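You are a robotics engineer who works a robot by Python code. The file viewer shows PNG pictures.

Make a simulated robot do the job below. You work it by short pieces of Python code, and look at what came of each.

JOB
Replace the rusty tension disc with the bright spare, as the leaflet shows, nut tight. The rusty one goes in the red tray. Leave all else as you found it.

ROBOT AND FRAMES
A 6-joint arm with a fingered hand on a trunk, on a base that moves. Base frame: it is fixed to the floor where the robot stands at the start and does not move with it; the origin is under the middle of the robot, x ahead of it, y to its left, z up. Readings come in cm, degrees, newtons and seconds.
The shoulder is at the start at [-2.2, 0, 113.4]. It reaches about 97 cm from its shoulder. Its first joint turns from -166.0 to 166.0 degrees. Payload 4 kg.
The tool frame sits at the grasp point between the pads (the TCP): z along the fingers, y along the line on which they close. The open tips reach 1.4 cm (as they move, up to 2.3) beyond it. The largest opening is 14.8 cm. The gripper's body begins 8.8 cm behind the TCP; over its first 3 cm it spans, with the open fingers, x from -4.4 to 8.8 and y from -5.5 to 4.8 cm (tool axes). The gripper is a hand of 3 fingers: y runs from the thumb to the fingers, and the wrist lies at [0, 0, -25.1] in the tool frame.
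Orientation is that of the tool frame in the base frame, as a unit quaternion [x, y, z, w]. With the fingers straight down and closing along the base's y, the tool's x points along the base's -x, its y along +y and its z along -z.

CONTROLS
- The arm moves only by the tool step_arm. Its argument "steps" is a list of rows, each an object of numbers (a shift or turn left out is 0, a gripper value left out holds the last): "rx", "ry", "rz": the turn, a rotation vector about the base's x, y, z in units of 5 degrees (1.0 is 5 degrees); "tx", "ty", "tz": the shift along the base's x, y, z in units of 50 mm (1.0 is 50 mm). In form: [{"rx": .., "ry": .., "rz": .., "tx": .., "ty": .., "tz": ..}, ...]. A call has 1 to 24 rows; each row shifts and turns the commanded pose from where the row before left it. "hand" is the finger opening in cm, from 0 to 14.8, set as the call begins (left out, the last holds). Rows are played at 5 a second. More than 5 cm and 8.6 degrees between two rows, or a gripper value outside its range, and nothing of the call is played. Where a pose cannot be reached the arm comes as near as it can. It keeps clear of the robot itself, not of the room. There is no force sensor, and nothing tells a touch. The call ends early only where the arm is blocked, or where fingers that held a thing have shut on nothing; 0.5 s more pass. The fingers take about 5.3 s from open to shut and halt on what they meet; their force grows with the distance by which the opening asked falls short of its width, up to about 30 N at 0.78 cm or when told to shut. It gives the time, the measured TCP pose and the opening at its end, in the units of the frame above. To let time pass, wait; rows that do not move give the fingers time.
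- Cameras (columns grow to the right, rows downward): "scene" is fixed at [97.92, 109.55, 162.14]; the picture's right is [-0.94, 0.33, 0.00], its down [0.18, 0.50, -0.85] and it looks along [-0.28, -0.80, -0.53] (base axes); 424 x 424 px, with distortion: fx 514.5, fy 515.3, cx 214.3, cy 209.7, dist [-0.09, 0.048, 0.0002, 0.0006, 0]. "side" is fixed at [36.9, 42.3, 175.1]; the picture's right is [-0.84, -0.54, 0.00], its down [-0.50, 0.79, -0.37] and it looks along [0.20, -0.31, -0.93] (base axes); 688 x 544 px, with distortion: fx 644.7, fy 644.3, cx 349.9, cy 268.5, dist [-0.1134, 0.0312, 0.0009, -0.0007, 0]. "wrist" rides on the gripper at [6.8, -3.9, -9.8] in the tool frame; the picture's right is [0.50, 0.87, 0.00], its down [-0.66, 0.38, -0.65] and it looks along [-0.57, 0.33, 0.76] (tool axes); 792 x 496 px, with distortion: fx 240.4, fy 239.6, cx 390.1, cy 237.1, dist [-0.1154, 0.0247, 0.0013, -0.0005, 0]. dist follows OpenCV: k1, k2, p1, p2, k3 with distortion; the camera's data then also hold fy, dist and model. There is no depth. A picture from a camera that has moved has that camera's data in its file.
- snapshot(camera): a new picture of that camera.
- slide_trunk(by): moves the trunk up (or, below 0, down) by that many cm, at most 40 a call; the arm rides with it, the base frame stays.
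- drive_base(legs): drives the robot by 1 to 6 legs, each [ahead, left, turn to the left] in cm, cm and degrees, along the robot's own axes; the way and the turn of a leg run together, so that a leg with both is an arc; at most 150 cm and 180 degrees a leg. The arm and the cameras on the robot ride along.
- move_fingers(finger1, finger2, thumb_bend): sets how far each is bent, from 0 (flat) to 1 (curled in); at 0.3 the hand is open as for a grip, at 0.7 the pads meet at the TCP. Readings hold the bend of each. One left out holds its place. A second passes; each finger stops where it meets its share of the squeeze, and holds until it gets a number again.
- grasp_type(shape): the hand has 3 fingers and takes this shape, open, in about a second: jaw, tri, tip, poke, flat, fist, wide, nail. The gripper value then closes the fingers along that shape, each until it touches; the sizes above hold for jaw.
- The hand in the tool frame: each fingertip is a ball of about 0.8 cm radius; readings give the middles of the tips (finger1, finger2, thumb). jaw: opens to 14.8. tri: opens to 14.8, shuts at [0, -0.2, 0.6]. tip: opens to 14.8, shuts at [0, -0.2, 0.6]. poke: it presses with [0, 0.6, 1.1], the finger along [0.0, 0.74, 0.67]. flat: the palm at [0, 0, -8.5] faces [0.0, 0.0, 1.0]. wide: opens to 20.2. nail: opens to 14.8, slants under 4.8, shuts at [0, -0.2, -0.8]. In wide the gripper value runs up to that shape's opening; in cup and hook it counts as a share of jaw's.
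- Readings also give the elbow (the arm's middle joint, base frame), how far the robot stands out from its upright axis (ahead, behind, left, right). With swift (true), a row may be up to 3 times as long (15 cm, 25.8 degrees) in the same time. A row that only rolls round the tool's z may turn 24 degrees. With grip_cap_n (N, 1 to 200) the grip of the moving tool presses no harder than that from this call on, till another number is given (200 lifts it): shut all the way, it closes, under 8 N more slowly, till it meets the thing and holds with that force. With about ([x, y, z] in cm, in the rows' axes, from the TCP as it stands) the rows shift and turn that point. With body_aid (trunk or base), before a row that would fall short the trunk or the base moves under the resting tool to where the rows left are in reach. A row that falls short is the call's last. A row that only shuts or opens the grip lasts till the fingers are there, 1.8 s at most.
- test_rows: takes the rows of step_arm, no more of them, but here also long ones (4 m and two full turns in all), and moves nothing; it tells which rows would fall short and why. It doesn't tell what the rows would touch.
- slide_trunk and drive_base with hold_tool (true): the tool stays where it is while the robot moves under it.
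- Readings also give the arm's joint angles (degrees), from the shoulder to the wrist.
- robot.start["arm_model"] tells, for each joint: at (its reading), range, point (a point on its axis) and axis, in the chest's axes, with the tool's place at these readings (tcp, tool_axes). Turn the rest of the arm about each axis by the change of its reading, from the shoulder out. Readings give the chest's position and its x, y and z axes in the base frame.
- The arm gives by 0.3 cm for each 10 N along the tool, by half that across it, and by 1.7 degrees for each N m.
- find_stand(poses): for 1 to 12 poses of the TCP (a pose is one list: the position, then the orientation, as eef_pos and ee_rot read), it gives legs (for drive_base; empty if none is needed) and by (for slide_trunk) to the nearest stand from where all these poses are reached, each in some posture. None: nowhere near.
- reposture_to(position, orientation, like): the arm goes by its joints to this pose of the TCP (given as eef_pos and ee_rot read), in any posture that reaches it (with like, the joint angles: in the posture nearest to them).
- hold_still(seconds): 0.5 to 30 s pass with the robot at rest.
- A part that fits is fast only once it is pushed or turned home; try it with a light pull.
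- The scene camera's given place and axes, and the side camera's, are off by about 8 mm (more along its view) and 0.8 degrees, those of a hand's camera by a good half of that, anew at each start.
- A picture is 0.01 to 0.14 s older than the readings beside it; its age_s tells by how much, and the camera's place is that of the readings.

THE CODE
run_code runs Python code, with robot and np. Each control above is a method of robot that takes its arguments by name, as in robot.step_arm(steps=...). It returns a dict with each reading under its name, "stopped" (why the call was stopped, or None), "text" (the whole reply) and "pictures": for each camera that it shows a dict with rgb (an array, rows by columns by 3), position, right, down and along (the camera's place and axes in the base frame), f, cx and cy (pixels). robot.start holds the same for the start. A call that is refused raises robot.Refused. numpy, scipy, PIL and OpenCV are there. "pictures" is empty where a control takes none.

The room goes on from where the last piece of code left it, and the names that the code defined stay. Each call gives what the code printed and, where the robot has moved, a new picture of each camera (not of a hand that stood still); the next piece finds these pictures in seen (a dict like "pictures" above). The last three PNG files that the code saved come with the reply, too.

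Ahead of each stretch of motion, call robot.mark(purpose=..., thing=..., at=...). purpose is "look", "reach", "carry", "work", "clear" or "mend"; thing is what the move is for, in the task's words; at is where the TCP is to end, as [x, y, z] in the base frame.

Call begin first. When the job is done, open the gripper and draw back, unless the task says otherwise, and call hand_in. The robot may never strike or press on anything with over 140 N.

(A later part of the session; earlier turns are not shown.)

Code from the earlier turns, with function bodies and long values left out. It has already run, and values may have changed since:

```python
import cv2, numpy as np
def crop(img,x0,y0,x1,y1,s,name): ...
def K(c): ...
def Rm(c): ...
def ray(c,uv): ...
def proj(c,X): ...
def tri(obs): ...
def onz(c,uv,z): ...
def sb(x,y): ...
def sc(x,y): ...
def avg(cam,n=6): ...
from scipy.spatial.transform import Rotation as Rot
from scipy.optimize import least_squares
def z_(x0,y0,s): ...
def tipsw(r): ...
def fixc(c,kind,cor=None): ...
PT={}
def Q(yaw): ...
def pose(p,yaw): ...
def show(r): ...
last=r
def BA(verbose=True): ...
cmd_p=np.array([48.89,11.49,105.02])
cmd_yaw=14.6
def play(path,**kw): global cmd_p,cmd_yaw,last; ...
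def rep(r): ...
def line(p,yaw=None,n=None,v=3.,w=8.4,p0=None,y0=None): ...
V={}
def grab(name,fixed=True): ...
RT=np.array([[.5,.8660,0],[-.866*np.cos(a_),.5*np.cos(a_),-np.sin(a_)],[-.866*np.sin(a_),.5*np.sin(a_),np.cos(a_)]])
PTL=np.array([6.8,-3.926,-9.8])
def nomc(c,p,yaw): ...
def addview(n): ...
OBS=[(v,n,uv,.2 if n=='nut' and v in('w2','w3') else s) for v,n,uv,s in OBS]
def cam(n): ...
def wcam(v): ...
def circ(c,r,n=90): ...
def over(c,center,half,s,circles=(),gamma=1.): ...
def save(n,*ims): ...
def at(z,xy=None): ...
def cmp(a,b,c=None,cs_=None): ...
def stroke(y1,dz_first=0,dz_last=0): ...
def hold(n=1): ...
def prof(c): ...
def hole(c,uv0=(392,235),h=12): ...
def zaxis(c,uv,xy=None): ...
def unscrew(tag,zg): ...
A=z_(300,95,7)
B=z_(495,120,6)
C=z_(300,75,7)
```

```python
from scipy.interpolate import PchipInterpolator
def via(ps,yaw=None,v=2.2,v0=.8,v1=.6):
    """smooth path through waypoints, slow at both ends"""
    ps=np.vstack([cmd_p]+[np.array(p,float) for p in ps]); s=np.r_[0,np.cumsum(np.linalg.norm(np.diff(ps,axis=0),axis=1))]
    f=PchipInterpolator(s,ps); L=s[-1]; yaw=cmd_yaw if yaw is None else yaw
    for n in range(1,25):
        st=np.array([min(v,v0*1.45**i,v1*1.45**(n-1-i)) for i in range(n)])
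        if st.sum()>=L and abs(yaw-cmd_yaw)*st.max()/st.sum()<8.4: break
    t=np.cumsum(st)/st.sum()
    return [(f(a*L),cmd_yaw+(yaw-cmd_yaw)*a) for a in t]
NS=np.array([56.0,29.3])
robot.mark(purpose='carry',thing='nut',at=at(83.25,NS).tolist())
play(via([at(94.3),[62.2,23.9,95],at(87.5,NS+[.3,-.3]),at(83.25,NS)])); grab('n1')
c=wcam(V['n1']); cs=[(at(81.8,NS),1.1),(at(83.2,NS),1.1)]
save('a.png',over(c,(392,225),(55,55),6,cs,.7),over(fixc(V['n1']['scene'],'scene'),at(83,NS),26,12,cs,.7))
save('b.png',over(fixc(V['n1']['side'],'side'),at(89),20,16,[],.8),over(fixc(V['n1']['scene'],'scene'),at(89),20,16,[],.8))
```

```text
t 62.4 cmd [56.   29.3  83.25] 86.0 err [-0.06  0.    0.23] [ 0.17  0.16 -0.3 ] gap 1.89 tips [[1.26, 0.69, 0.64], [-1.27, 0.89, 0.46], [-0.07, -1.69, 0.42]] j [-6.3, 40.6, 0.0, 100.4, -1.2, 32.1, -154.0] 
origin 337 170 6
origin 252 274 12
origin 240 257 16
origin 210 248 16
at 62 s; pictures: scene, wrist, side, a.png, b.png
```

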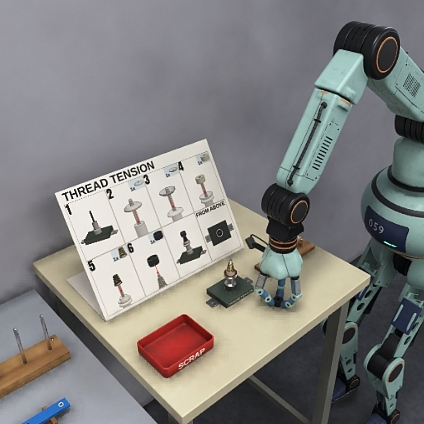

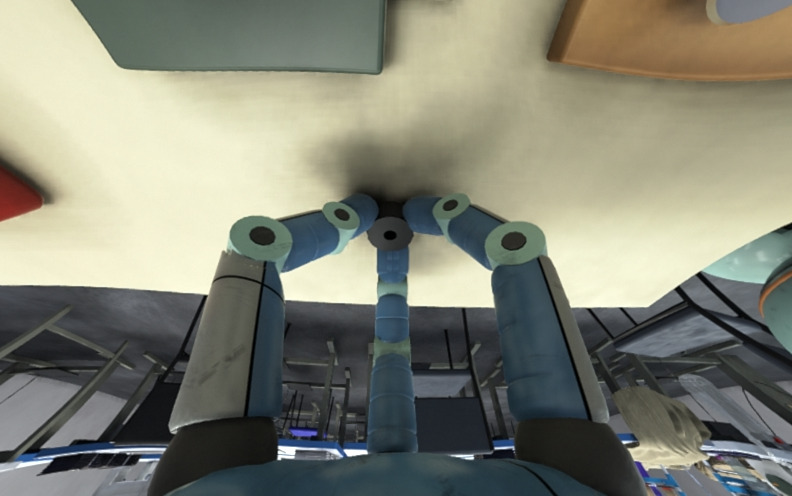

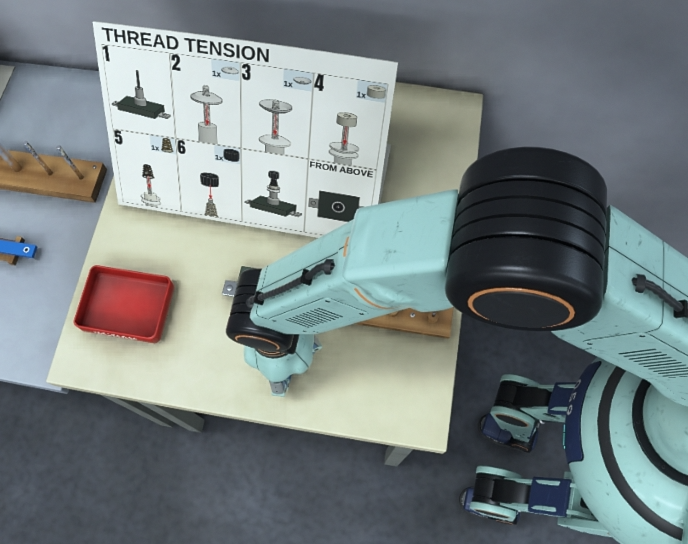

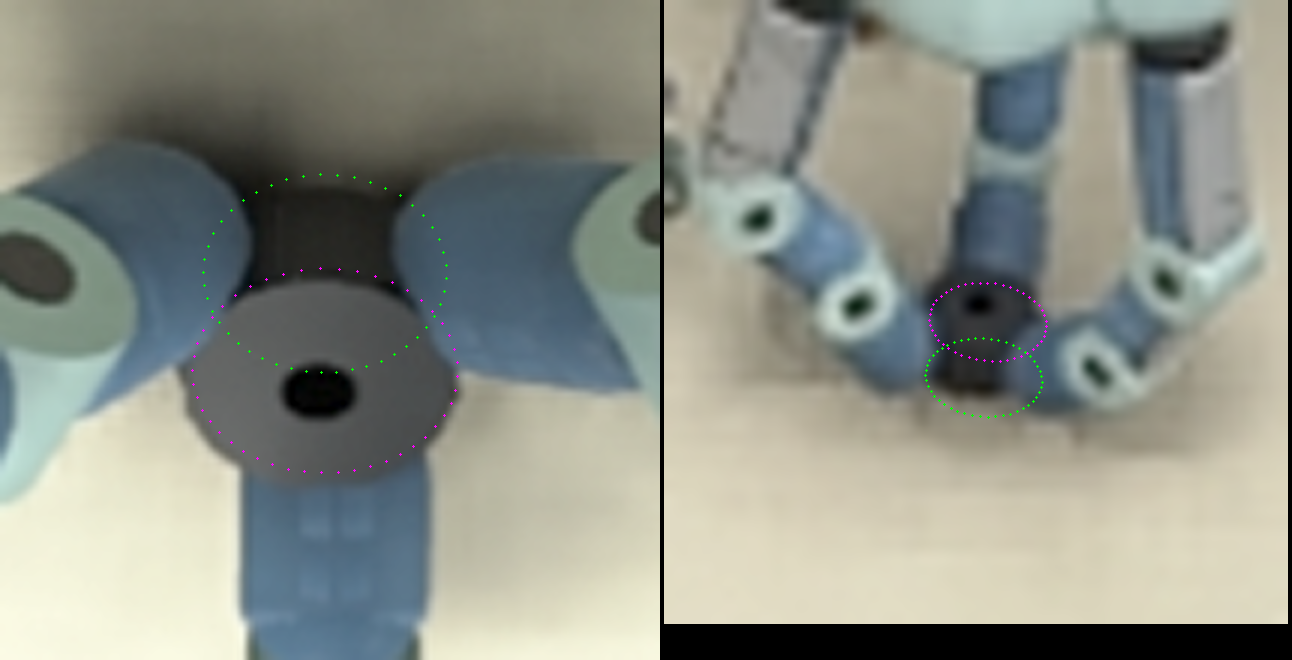

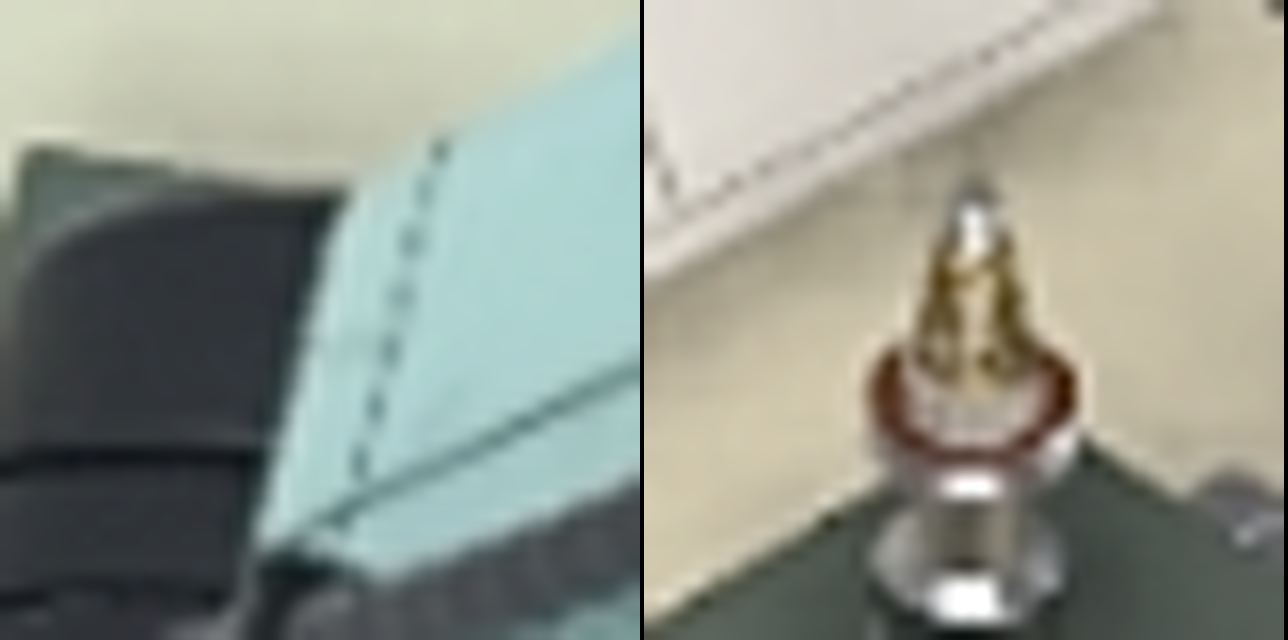

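```python
robot.mark(purpose='carry',thing='nut',at=at(83.08,NS).tolist())
play(line(at(83.08,NS),n=1)); grab('n2')
robot.mark(purpose='clear',thing='nut',at=at(83.08,NS).tolist())
play(hold(),hand=3.0); grab('n3')
robot.mark(purpose='reach',thing='spring',at=at(90.2).tolist())
play(via([at(87.5,NS+[.2,-.2]),[60.5,25.4,93.6],[63.6,22.7,94.3],at(93.3)],yaw=78)); grab('s1')
save('a.png',over(wcam(V['n3']),(392,225),(55,55),6,cs,.7),over(fixc(V['s1']['scene'],'scene'),at(83,NS),26,12,cs,.7))
cs=[(at(91.6),.25),(at(90.8),.55),(at(88.8),.9),(at(88.8),1.0),(at(88.1),1.5)]
save('b.png',over(wcam(V['s1']),at(89.5),(32,40),10,[],.8),over(wcam(V['s1']),at(89.5),(32,40),10,cs,.8))
save('c.png',over(fixc(V['n1']['scene'],'scene'),at(89),20,20,cs,.8))
uv,a=hole(V['n3']['wrist']); print(uv,zaxis(wcam(V['n3']),uv,NS))
```

```text
t 62.8 cmd [56.   29.3  83.08] 86.0 err [-0.05  0.01  0.38] [ 0.16 -0.01 -0.3 ] gap 1.94 tips [[1.26, 0.69, 0.64], [-1.27, 0.89, 0.46], [-0.07, -1.69, 0.42]] j [-6.3, 40.6, 0.0, 100.3, -1.2, 32.0, -154.0] 
t 64.1 cmd [56.   29.3  83.08] 86.0 err [-0.07 -0.06  0.28] [ 0.16 -0.01 -0.3 ] gap 3.07 tips [[1.66, 0.97, 0.53], [-1.68, 1.07, 0.53], [-0.02, -2.19, 0.48]] j [-6.3, 40.6, 0.0, 100.3, -1.3, 32.0, -153.9] 
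t 66.9 cmd [64.86 21.63 93.3 ] 78.0 err [ 0.06 -0.07  0.01] [ 0.09  0.07 -0.02] gap 3.01 tips [[2.03, 1.22, 0.62], [-1.94, 1.09, 0.57], [0.03, -2.23, 0.59]] j [3.9, 37.6, 0.0, 84.4, 0.8, 50.9, -157.7] 
origin 337 170 6
origin 252 274 12
origin 358 153 10
origin 358 153 10
origin 210 248 20
[390.01 234.08] [56.03 29.32 83.17]
at 67 s; pictures: scene, wrist, side, a.png, b.png, c.png
```

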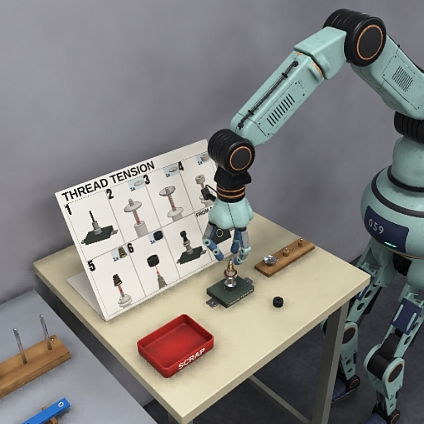

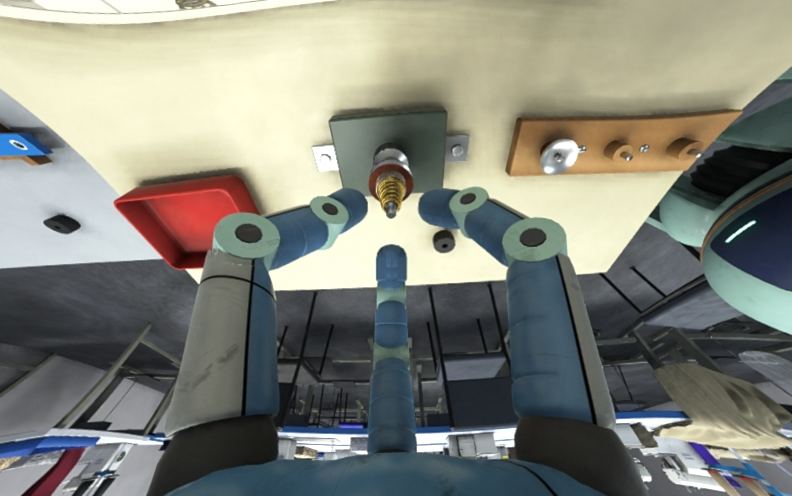

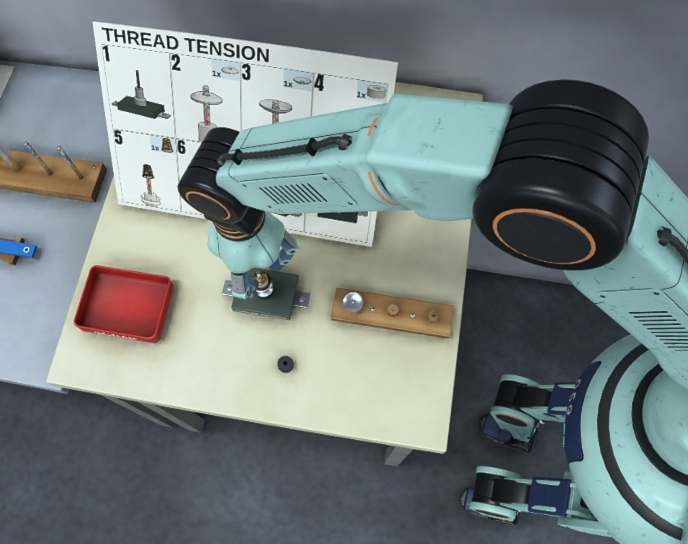

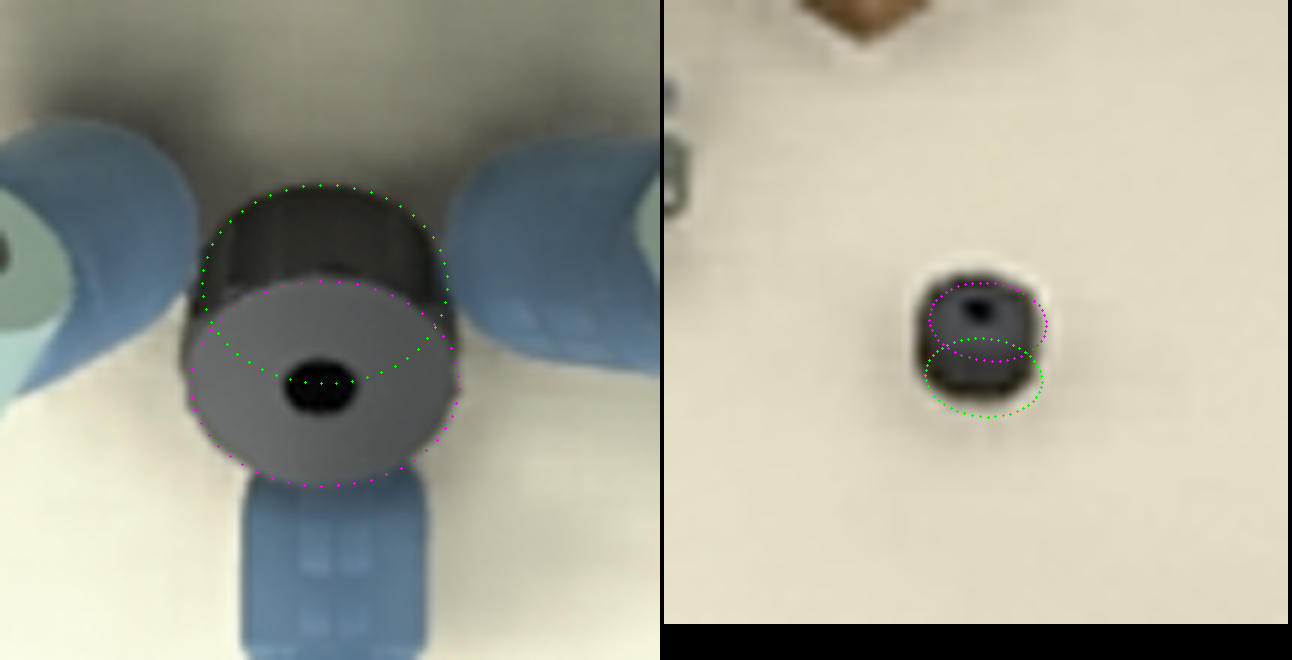

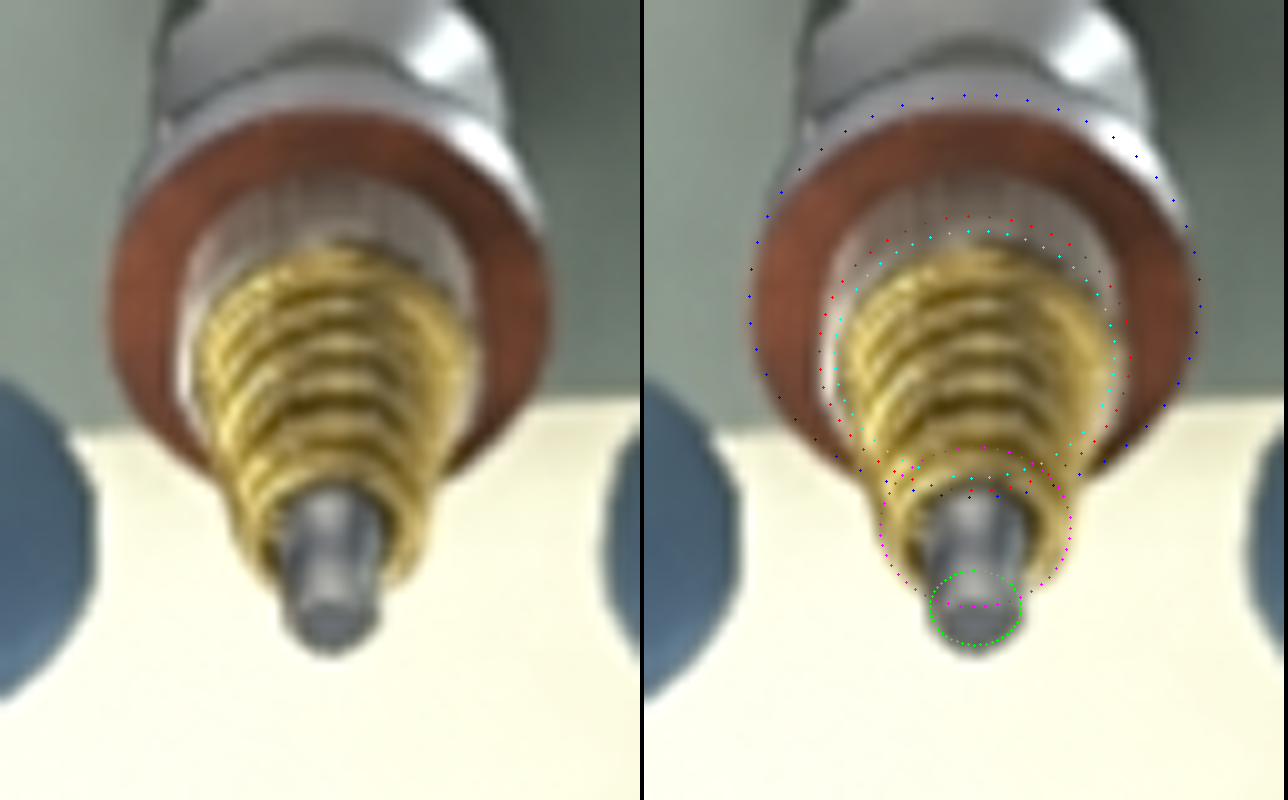

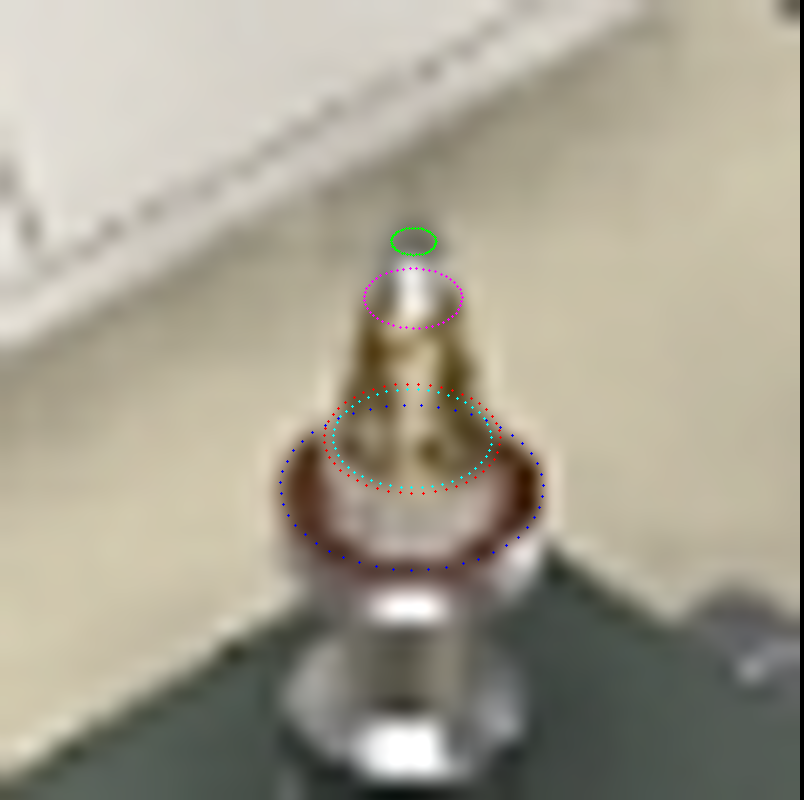

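```python
robot.mark(purpose='reach',thing='spring',at=at(90.45).tolist())
play(line(at(90.45),n=4),hand=2.4); grab('s2')
play(hold(),hand=0,grip_cap_n=6); grab('s3')
cs=[(at(91.6),.25),(at(88.2),1.5)]
cmp('s2','s3',at(90),cs)
```

```text
t 68.0 cmd [64.86 21.63 90.45] 78.0 err [-0.07  0.15 -0.09] [ 0.09  0.07 -0.02] gap 2.46 tips [[1.67, 0.98, 0.61], [-1.6, 1.04, 0.65], [-0.05, -1.98, 0.59]] j [3.8, 40.2, 0.0, 84.8, 0.8, 47.8, -157.6] 
t 69.2 cmd [64.86 21.63 90.45] 78.0 err [-0.09  0.14 -0.09] [ 0.    0.   -0.02] gap 1.12 tips [[1.21, 0.68, 0.58], [-1.09, 0.67, 0.58], [0.04, -1.25, 0.63]] j [3.8, 40.2, 0.0, 84.9, 0.8, 47.8, -157.6] 
origin 337 160 6
origin 337 160 6
origin 204 239 12
origin 204 239 12
at 69 s; pictures: scene, wrist, side, a.png, b.png
```

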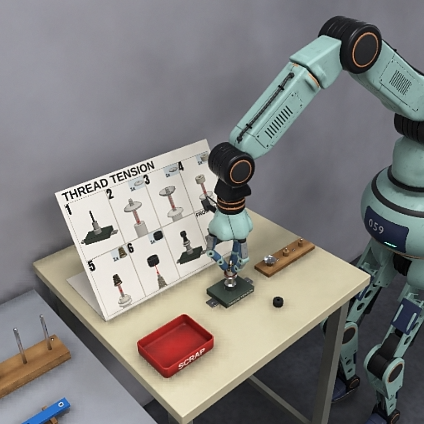

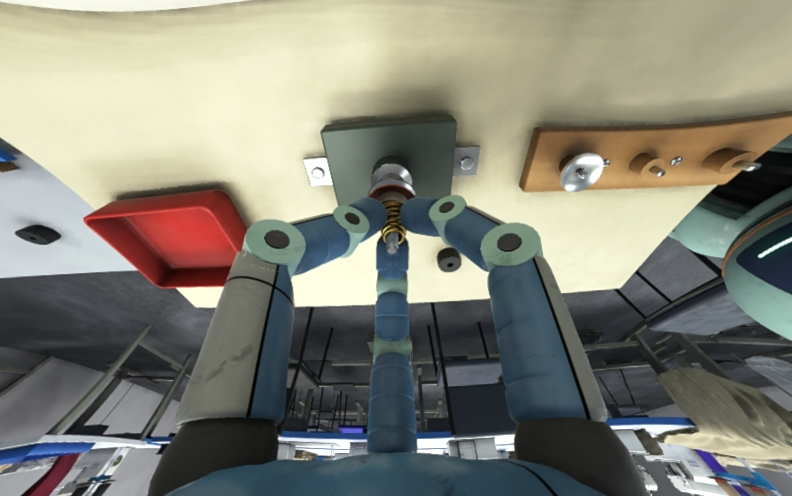

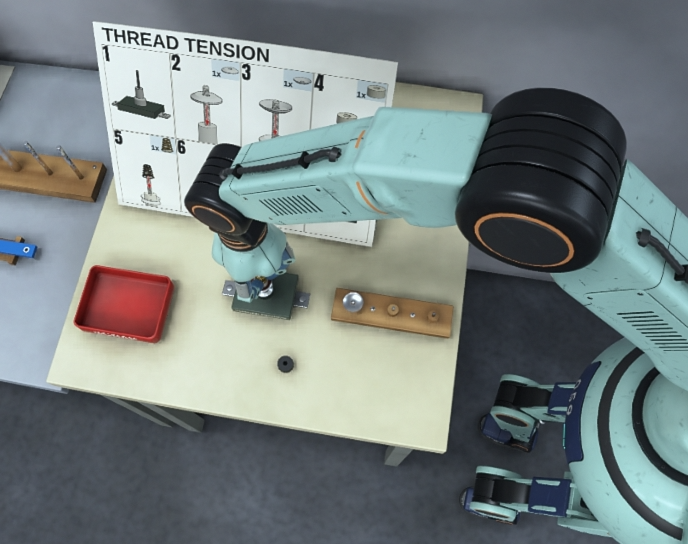

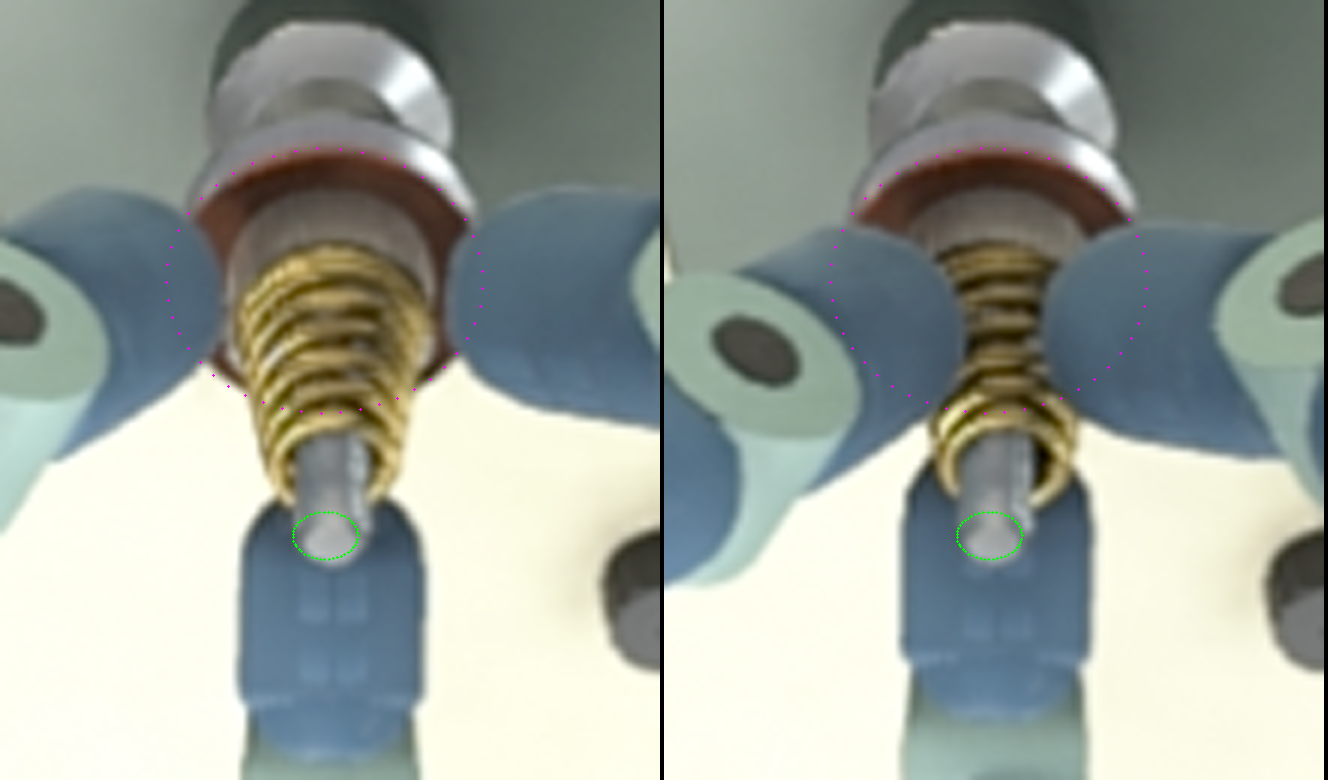

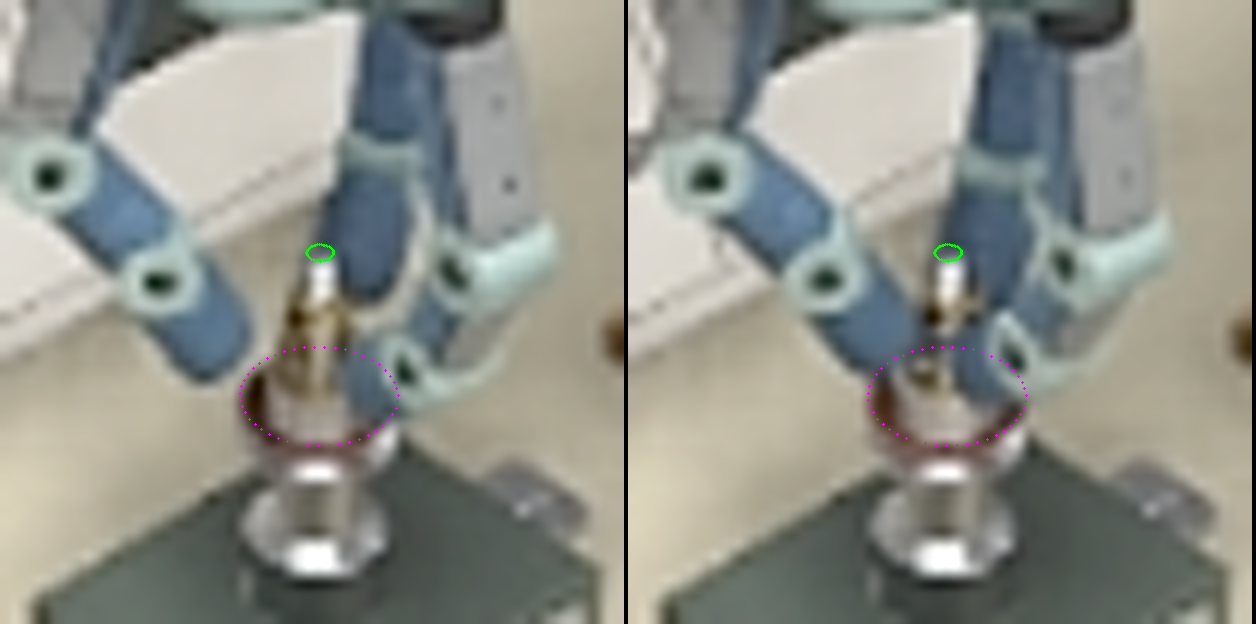

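```python
P3=PT['p3'][:2].copy();P2=PT['p2'][:2].copy();P1=PT['p1'][:2].copy()
robot.mark(purpose='carry',thing='spring',at=at(85.9,P3).tolist())
play(line(at(94.2),n=6)); grab('s4')
print(last['finger_gap'])
if 0.9<last['finger_gap']<1.5 and not last['stopped']:
    play(via([[61,20,94.8],[45,13.3,91.5],at(87.7,P3)],v=2.6)); grab('s5')
    cs=[(at(85.1,P3),.22),(at(84.25,P3),.8),(at(83.0,P3),.8),(at(91.6),.25)]
    cmp('s4','s5',at(86,P3),cs)
```

```text
t 70.9 cmd [64.86 21.63 94.2 ] 78.0 err [-0.01  0.03 -0.04] [ 0.    0.   -0.02] gap 1.12 tips [[1.06, 0.7, 0.59], [-1.09, 0.67, 0.58], [0.04, -1.25, 0.63]] j [3.9, 36.9, 0.0, 84.2, 0.8, 51.8, -157.6] 
1.12
t 74.2 cmd [41.41 11.79 87.7 ] 78.0 err [-0.15 -0.07  0.  ] [ 0.    0.   -0.02] gap 1.02 tips [[1.2, 0.59, 0.58], [-1.11, 0.62, 0.61], [0.01, -1.29, 0.49]] j [12.9, 20.3, 0.0, 136.7, 6.2, 16.2, -172.1] 
origin 337 160 6
origin 337 160 6
origin 275 210 12
origin 275 210 12
at 74 s; pictures: scene, wrist, side, a.png, b.png
```

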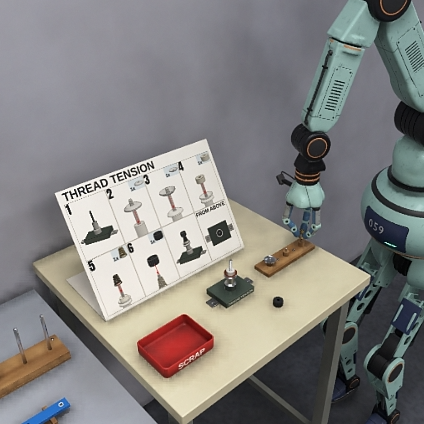

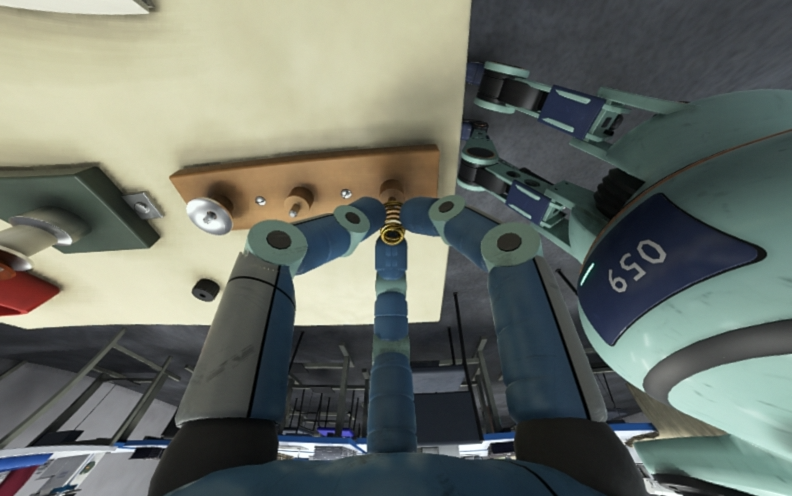

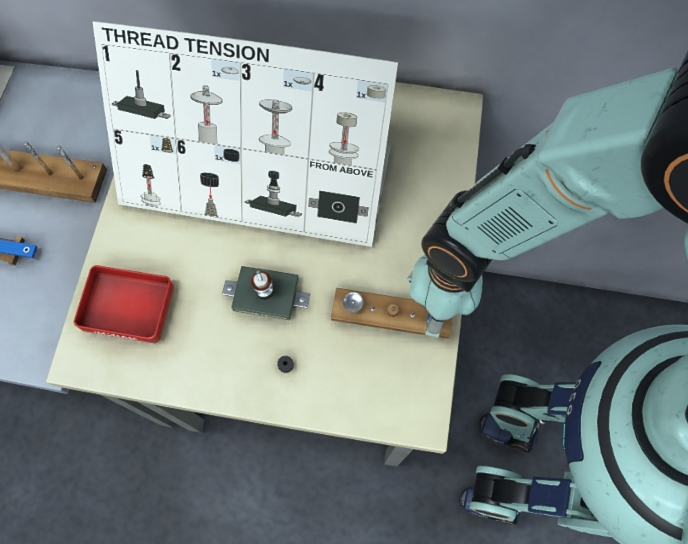

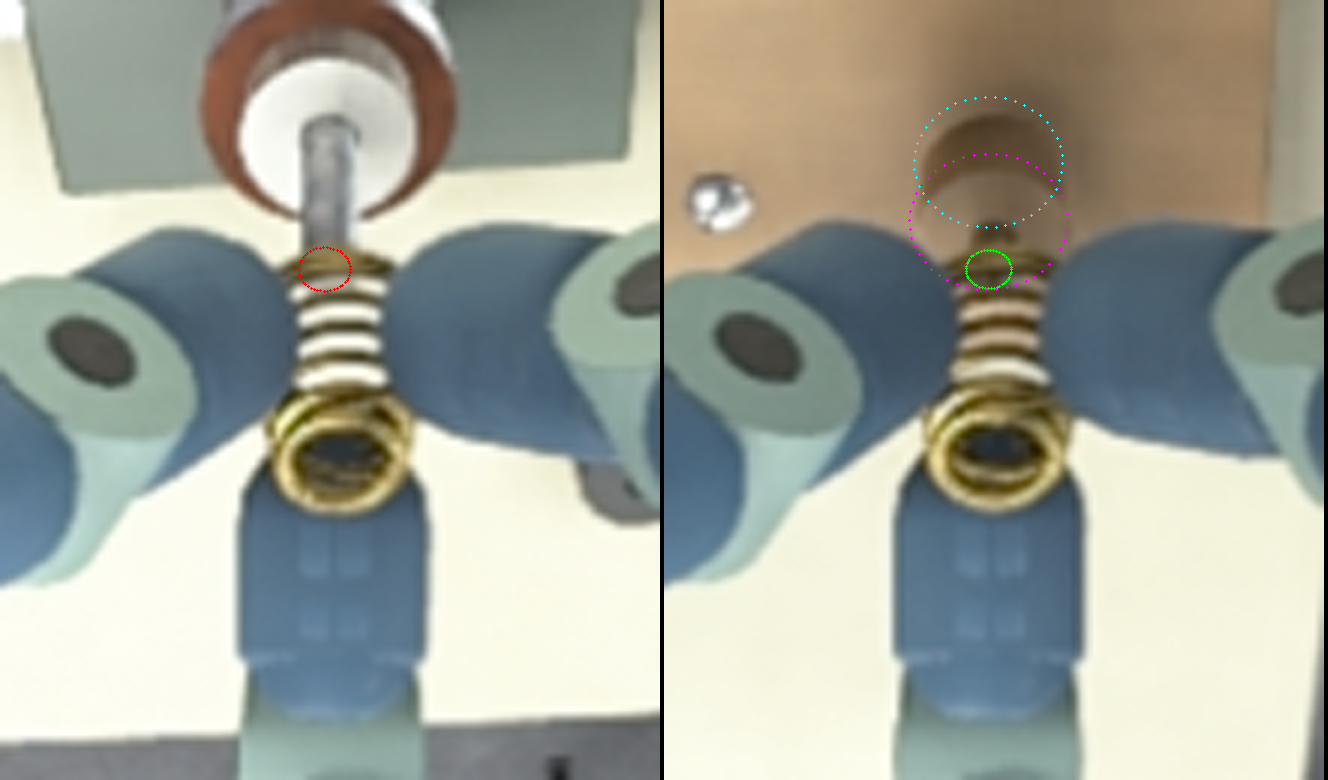

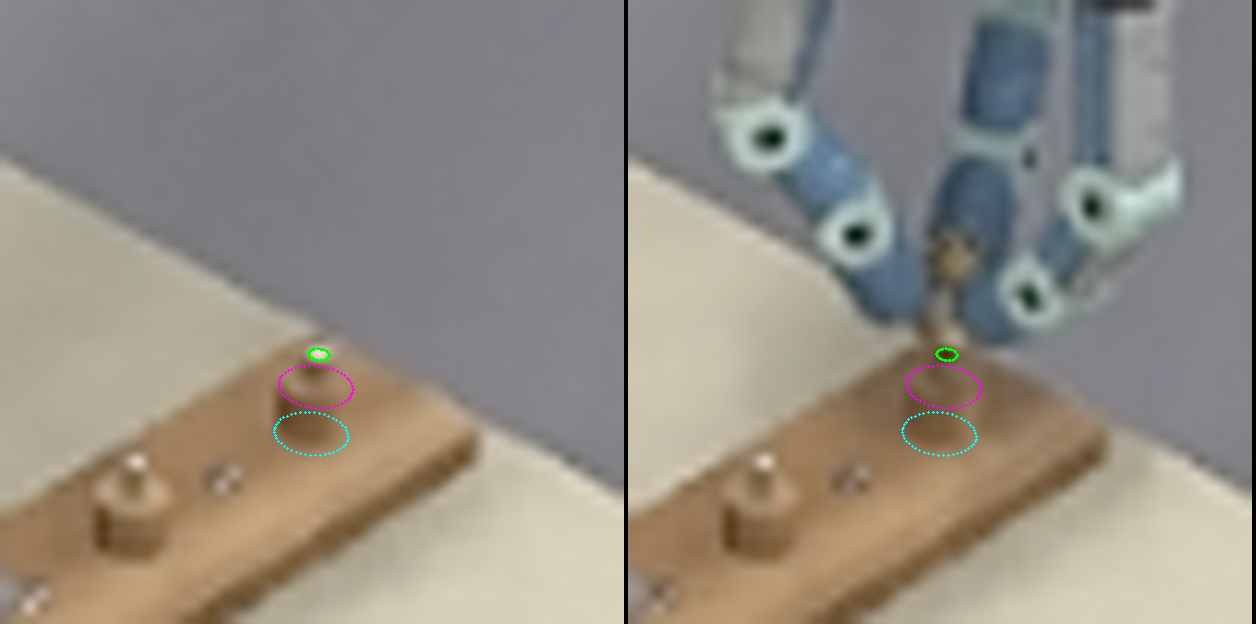

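```python
c=wcam(V['s5'])
cs=[(PT[k],.05) for k in ('s1','s2','rc2','p1','p2','b2','gc3','gc4')]+[(at(84.25,p),.8) for p in (P2,P3)]+[(at(83.0,p),.8) for p in (P2,P3)]
save('a.png',over(c,(365,190),(90,55),8,cs,.8)); save('b.png',over(c,(190,205),(100,55),7,cs+[(at(84.75,P1),1.5)],.8))
print(V['s5']['wrist']['position']-nomc(V['s5']['wrist'],cmd_p,cmd_yaw)['position'])
for k in ('s1','s2','rc2','p1','p2','b2','gc3','gc4','T1','L3'): print(k,proj(c,PT[k]))
```

```text
origin 275 135 8
origin 90 150 7
[ 0.04  0.12 -0.06]
s1 [[259.46 198.59]]
s2 [[344.87 191.78]]
rc2 [[168.21 174.57]]
p1 [[206.1  217.91]]
p2 [[291.91 210.65]]
b2 [[141.39 205.58]]
gc3 [[148.18 245.95]]
gc4 [[ 74.63 172.5 ]]
T1 [[438.52 319.24]]
L3 [[147.71   7.92]]
at 74 s; pictures: a.png, b.png
```

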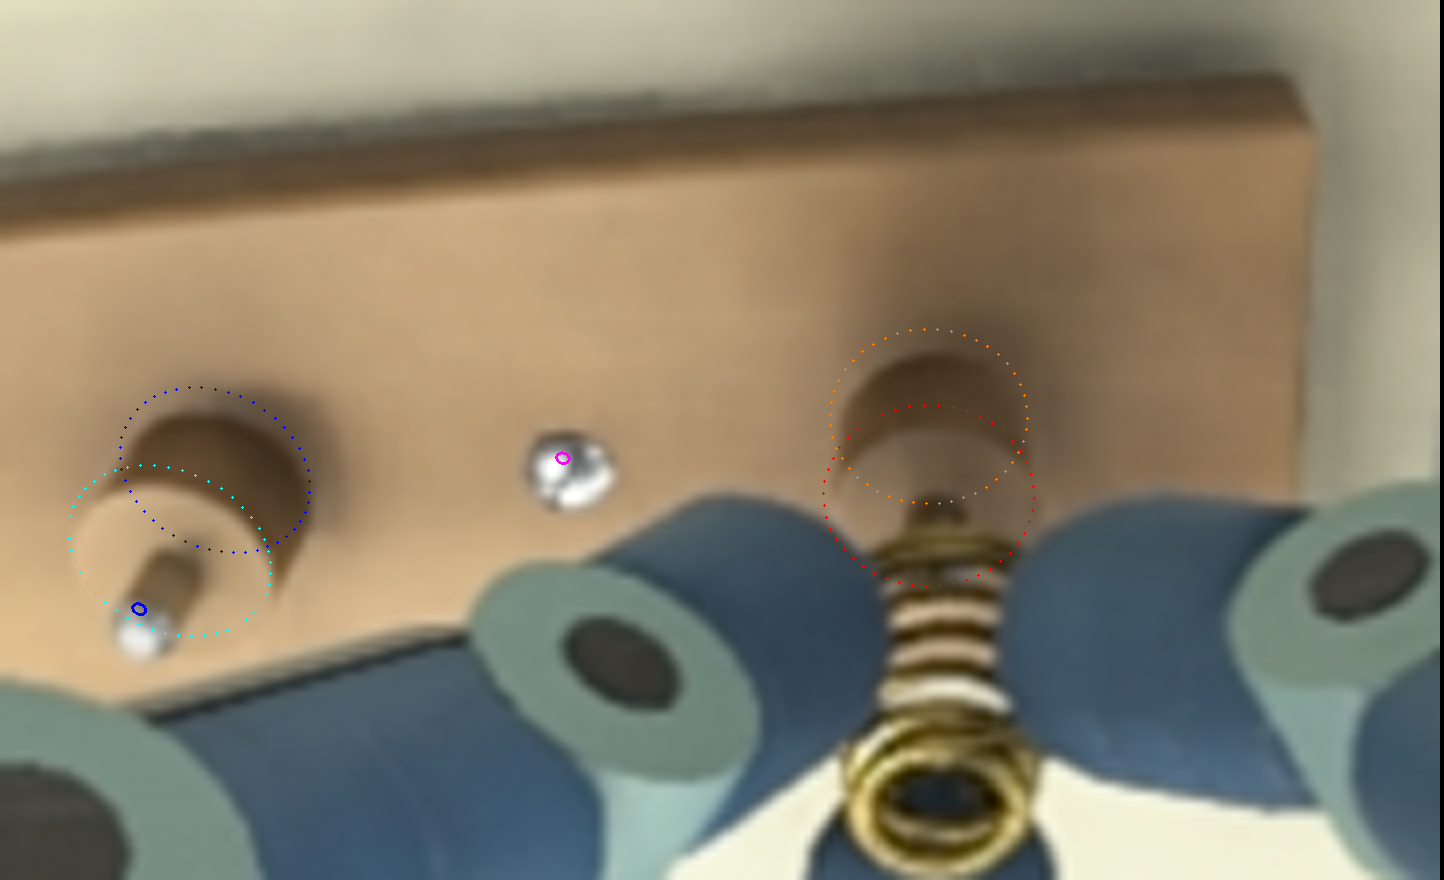

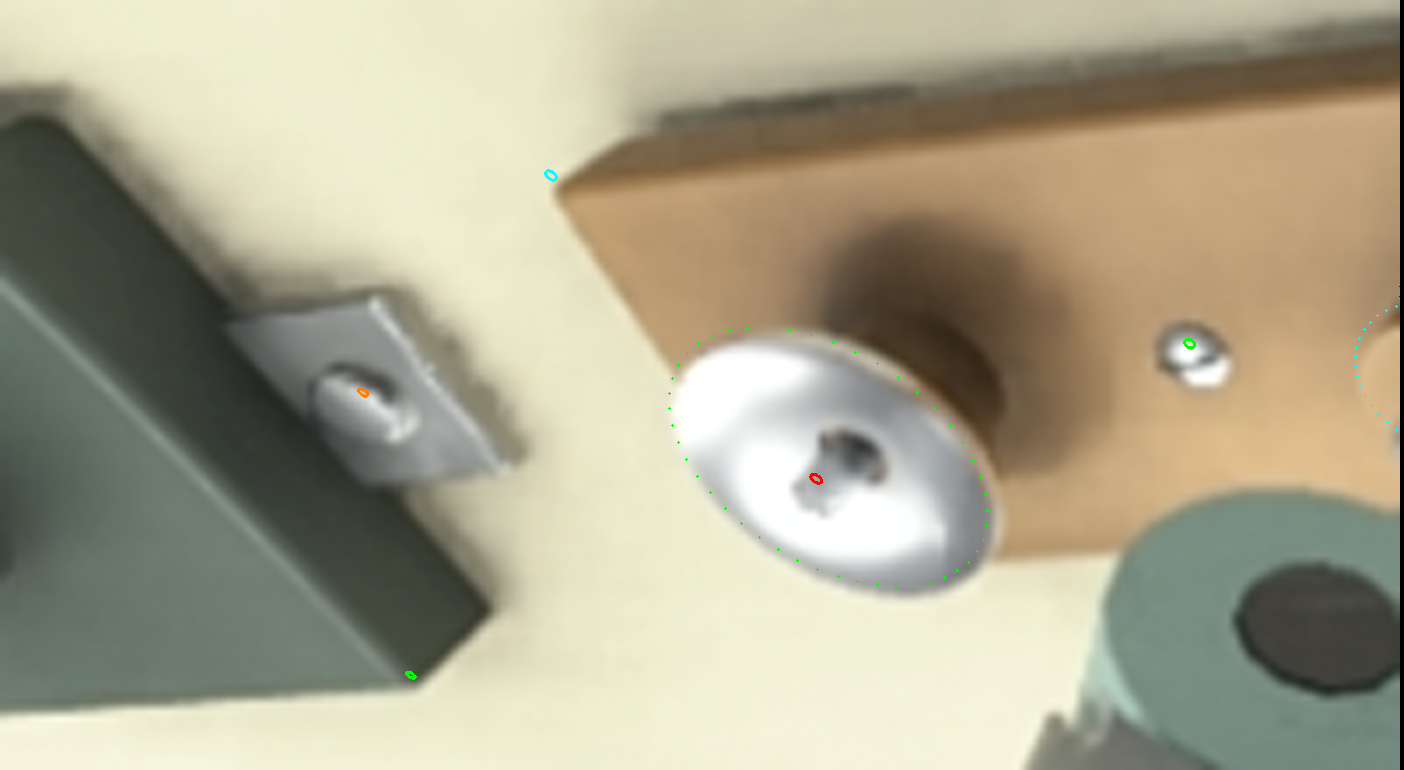

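```python
def camfrom(img,p,R):
    d=dict(img); d['position']=np.array(p)+R.apply(PTL); d['right'],d['down'],d['along']=R.apply(RT); return fixc(d,'wrist')
def pnp(v,obs,sg=.4):
    X=np.array([PT[k] if isinstance(k,str) else k for k,_ in obs]); uv=np.array([u for _,u in obs])
    mk=lambda x: camfrom(v['wrist'],v['p']+x[:3],Rot.from_rotvec(x[3:],degrees=True)*Q(v['yaw']))
    s=least_squares(lambda x:np.r_[((proj(mk(x),X)-uv)/sg).ravel(),x/[.15,.15,.1,.4,.4,.4]],np.zeros(6),loss='soft_l1')
    print('dp,drot',s.x,'sd',np.sqrt(np.diag(np.linalg.inv(s.jac.T@s.jac))),'res',s.fun[:-6]*sg); return mk(s.x),s.x
A=z_(275,135,8);B=z_(90,150,7)
crop(V['s5']['wrist']['rgb'],420,300,460,340,12,'c.png')
c,x=pnp(V['s5'],[('s2',A(571,471)),('s1',B(1194,356)),('rc2',B(553,194)),('b2',B(363,405)),('gc3',B(415,686)),('T1',(440.5,321.8)),('p2',A(145,624))])
print(onz(c,A(177,567),84.25),onz(c,A(936,516),84.25),'spring top',onz(c,A(938,803),87.7+.35),onz(c,A(938,803),87.7+.25))
cs=[(at(84.25,p),.75) for p in (P2,P3)]+[(at(83.0,p),.75) for p in (P2,P3)]+[(at(88.0,P3),.55),(at(86.15,P3),.9)]
save('a.png',over(c,(365,190),(90,60),8,cs,.8))
save('b.png',*[over(wcam(V[k]),(392,225),(30,35),10,[(at(90.75),.55),(at(88.9),.9)],.8) for k in ('s2','s3')])
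```

```text
dp,drot [ 0.08  0.04 -0.19 -0.26 -0.27 -0.21] sd [0.02 0.03 0.05 0.21 0.12 0.09] res [ 0.08  0.07 -0.08  0.02  0.01 -0.9   0.49  0.06 -0.18  0.38 -0.2  -0.26 -0.07  0.06]
[46.92 14.1  84.25] [41.43 11.83 84.25] spring top [41.54 11.5  88.05] [41.51 11.58 87.95]
origin 275 130 8
origin 362 190 10
origin 362 190 10
at 74 s; pictures: c.png, a.png, b.png
```

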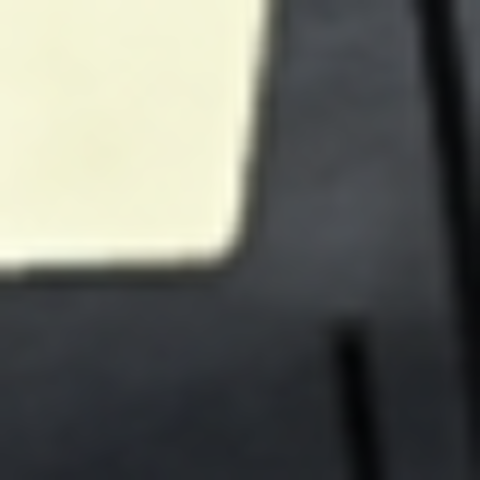

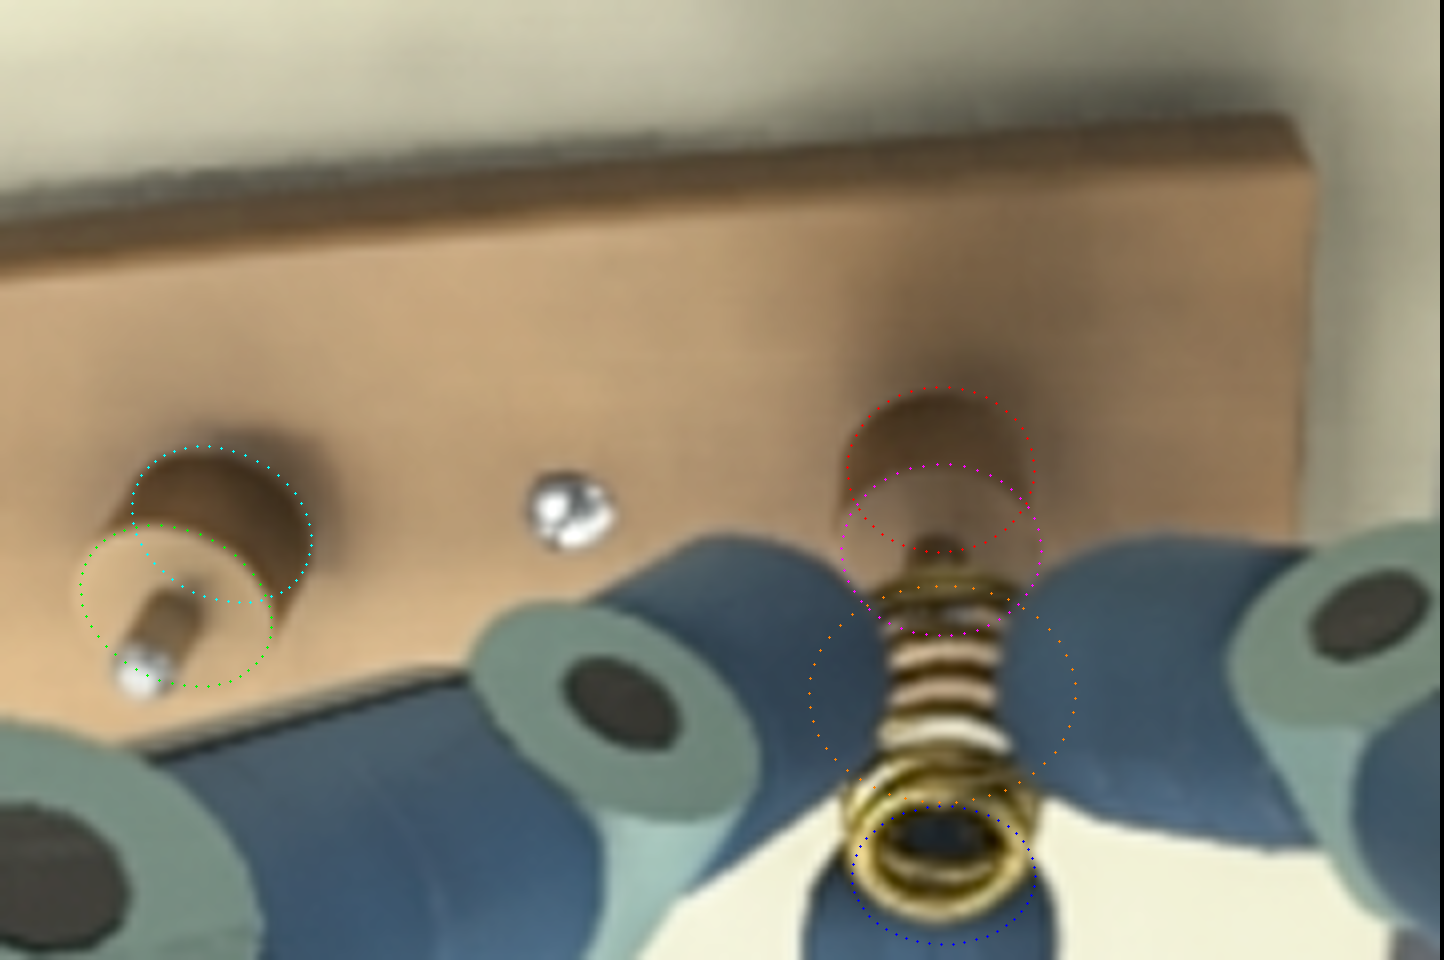

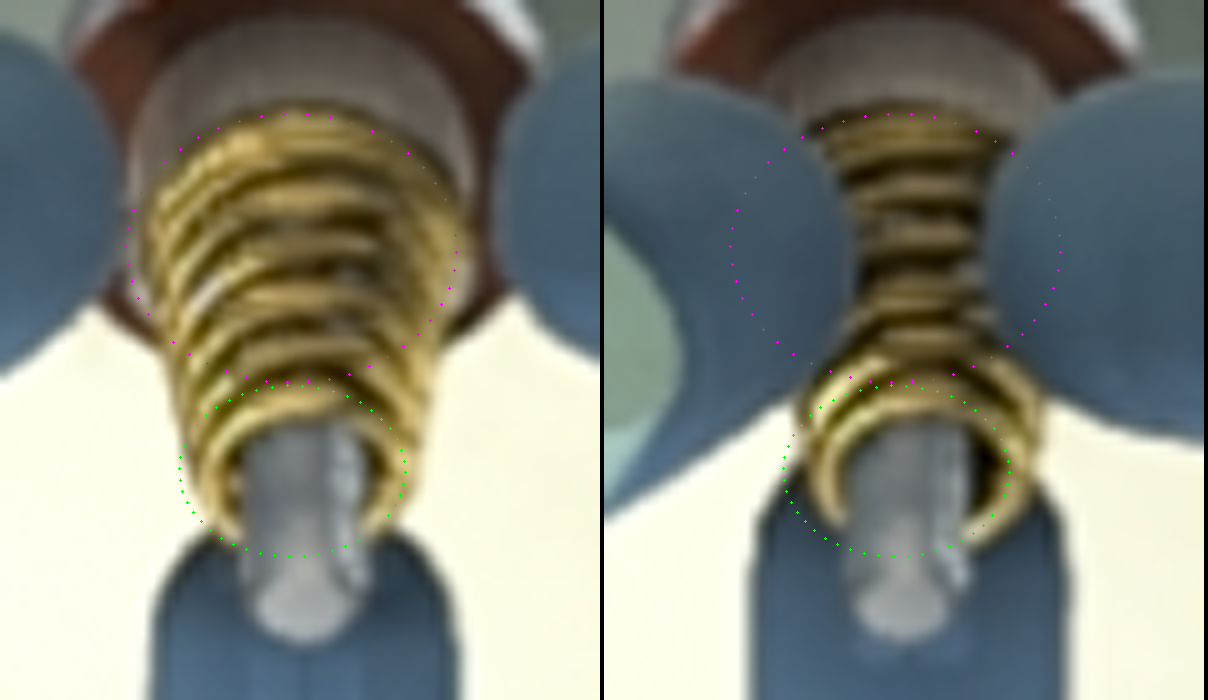

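```python
P3c=P3+[-.04,.05]
robot.mark(purpose='carry',thing='spring',at=at(86.03,P3c).tolist())
play(line(at(86.03,P3c),yaw=74,n=4)); grab('s6')
cs=[(at(84.25,P3),.75)]
save('a.png',*[over(wcam(V[k]),(392,220),(32,40),10,cs,.8) for k in ('s5','s6')])
save('b.png',*[over(fixc(V[k]['scene'],'scene'),at(86,P3),26,12,cs,.7) for k in ('s5','s6')])
```

```text
t 75.5 cmd [41.37 11.84 86.03] 74.0 err [-0.07  0.05  0.12] [ 0.   0.  -0.1] gap 1.03 tips [[1.2, 0.59, 0.58], [-1.11, 0.62, 0.61], [0.01, -1.29, 0.49]] j [12.7, 23.0, 0.0, 136.6, 7.2, 13.6, -168.9] 
origin 360 180 10
origin 360 180 10
origin 275 210 12
origin 275 210 12
at 75 s; pictures: scene, wrist, side, a.png, b.png
```

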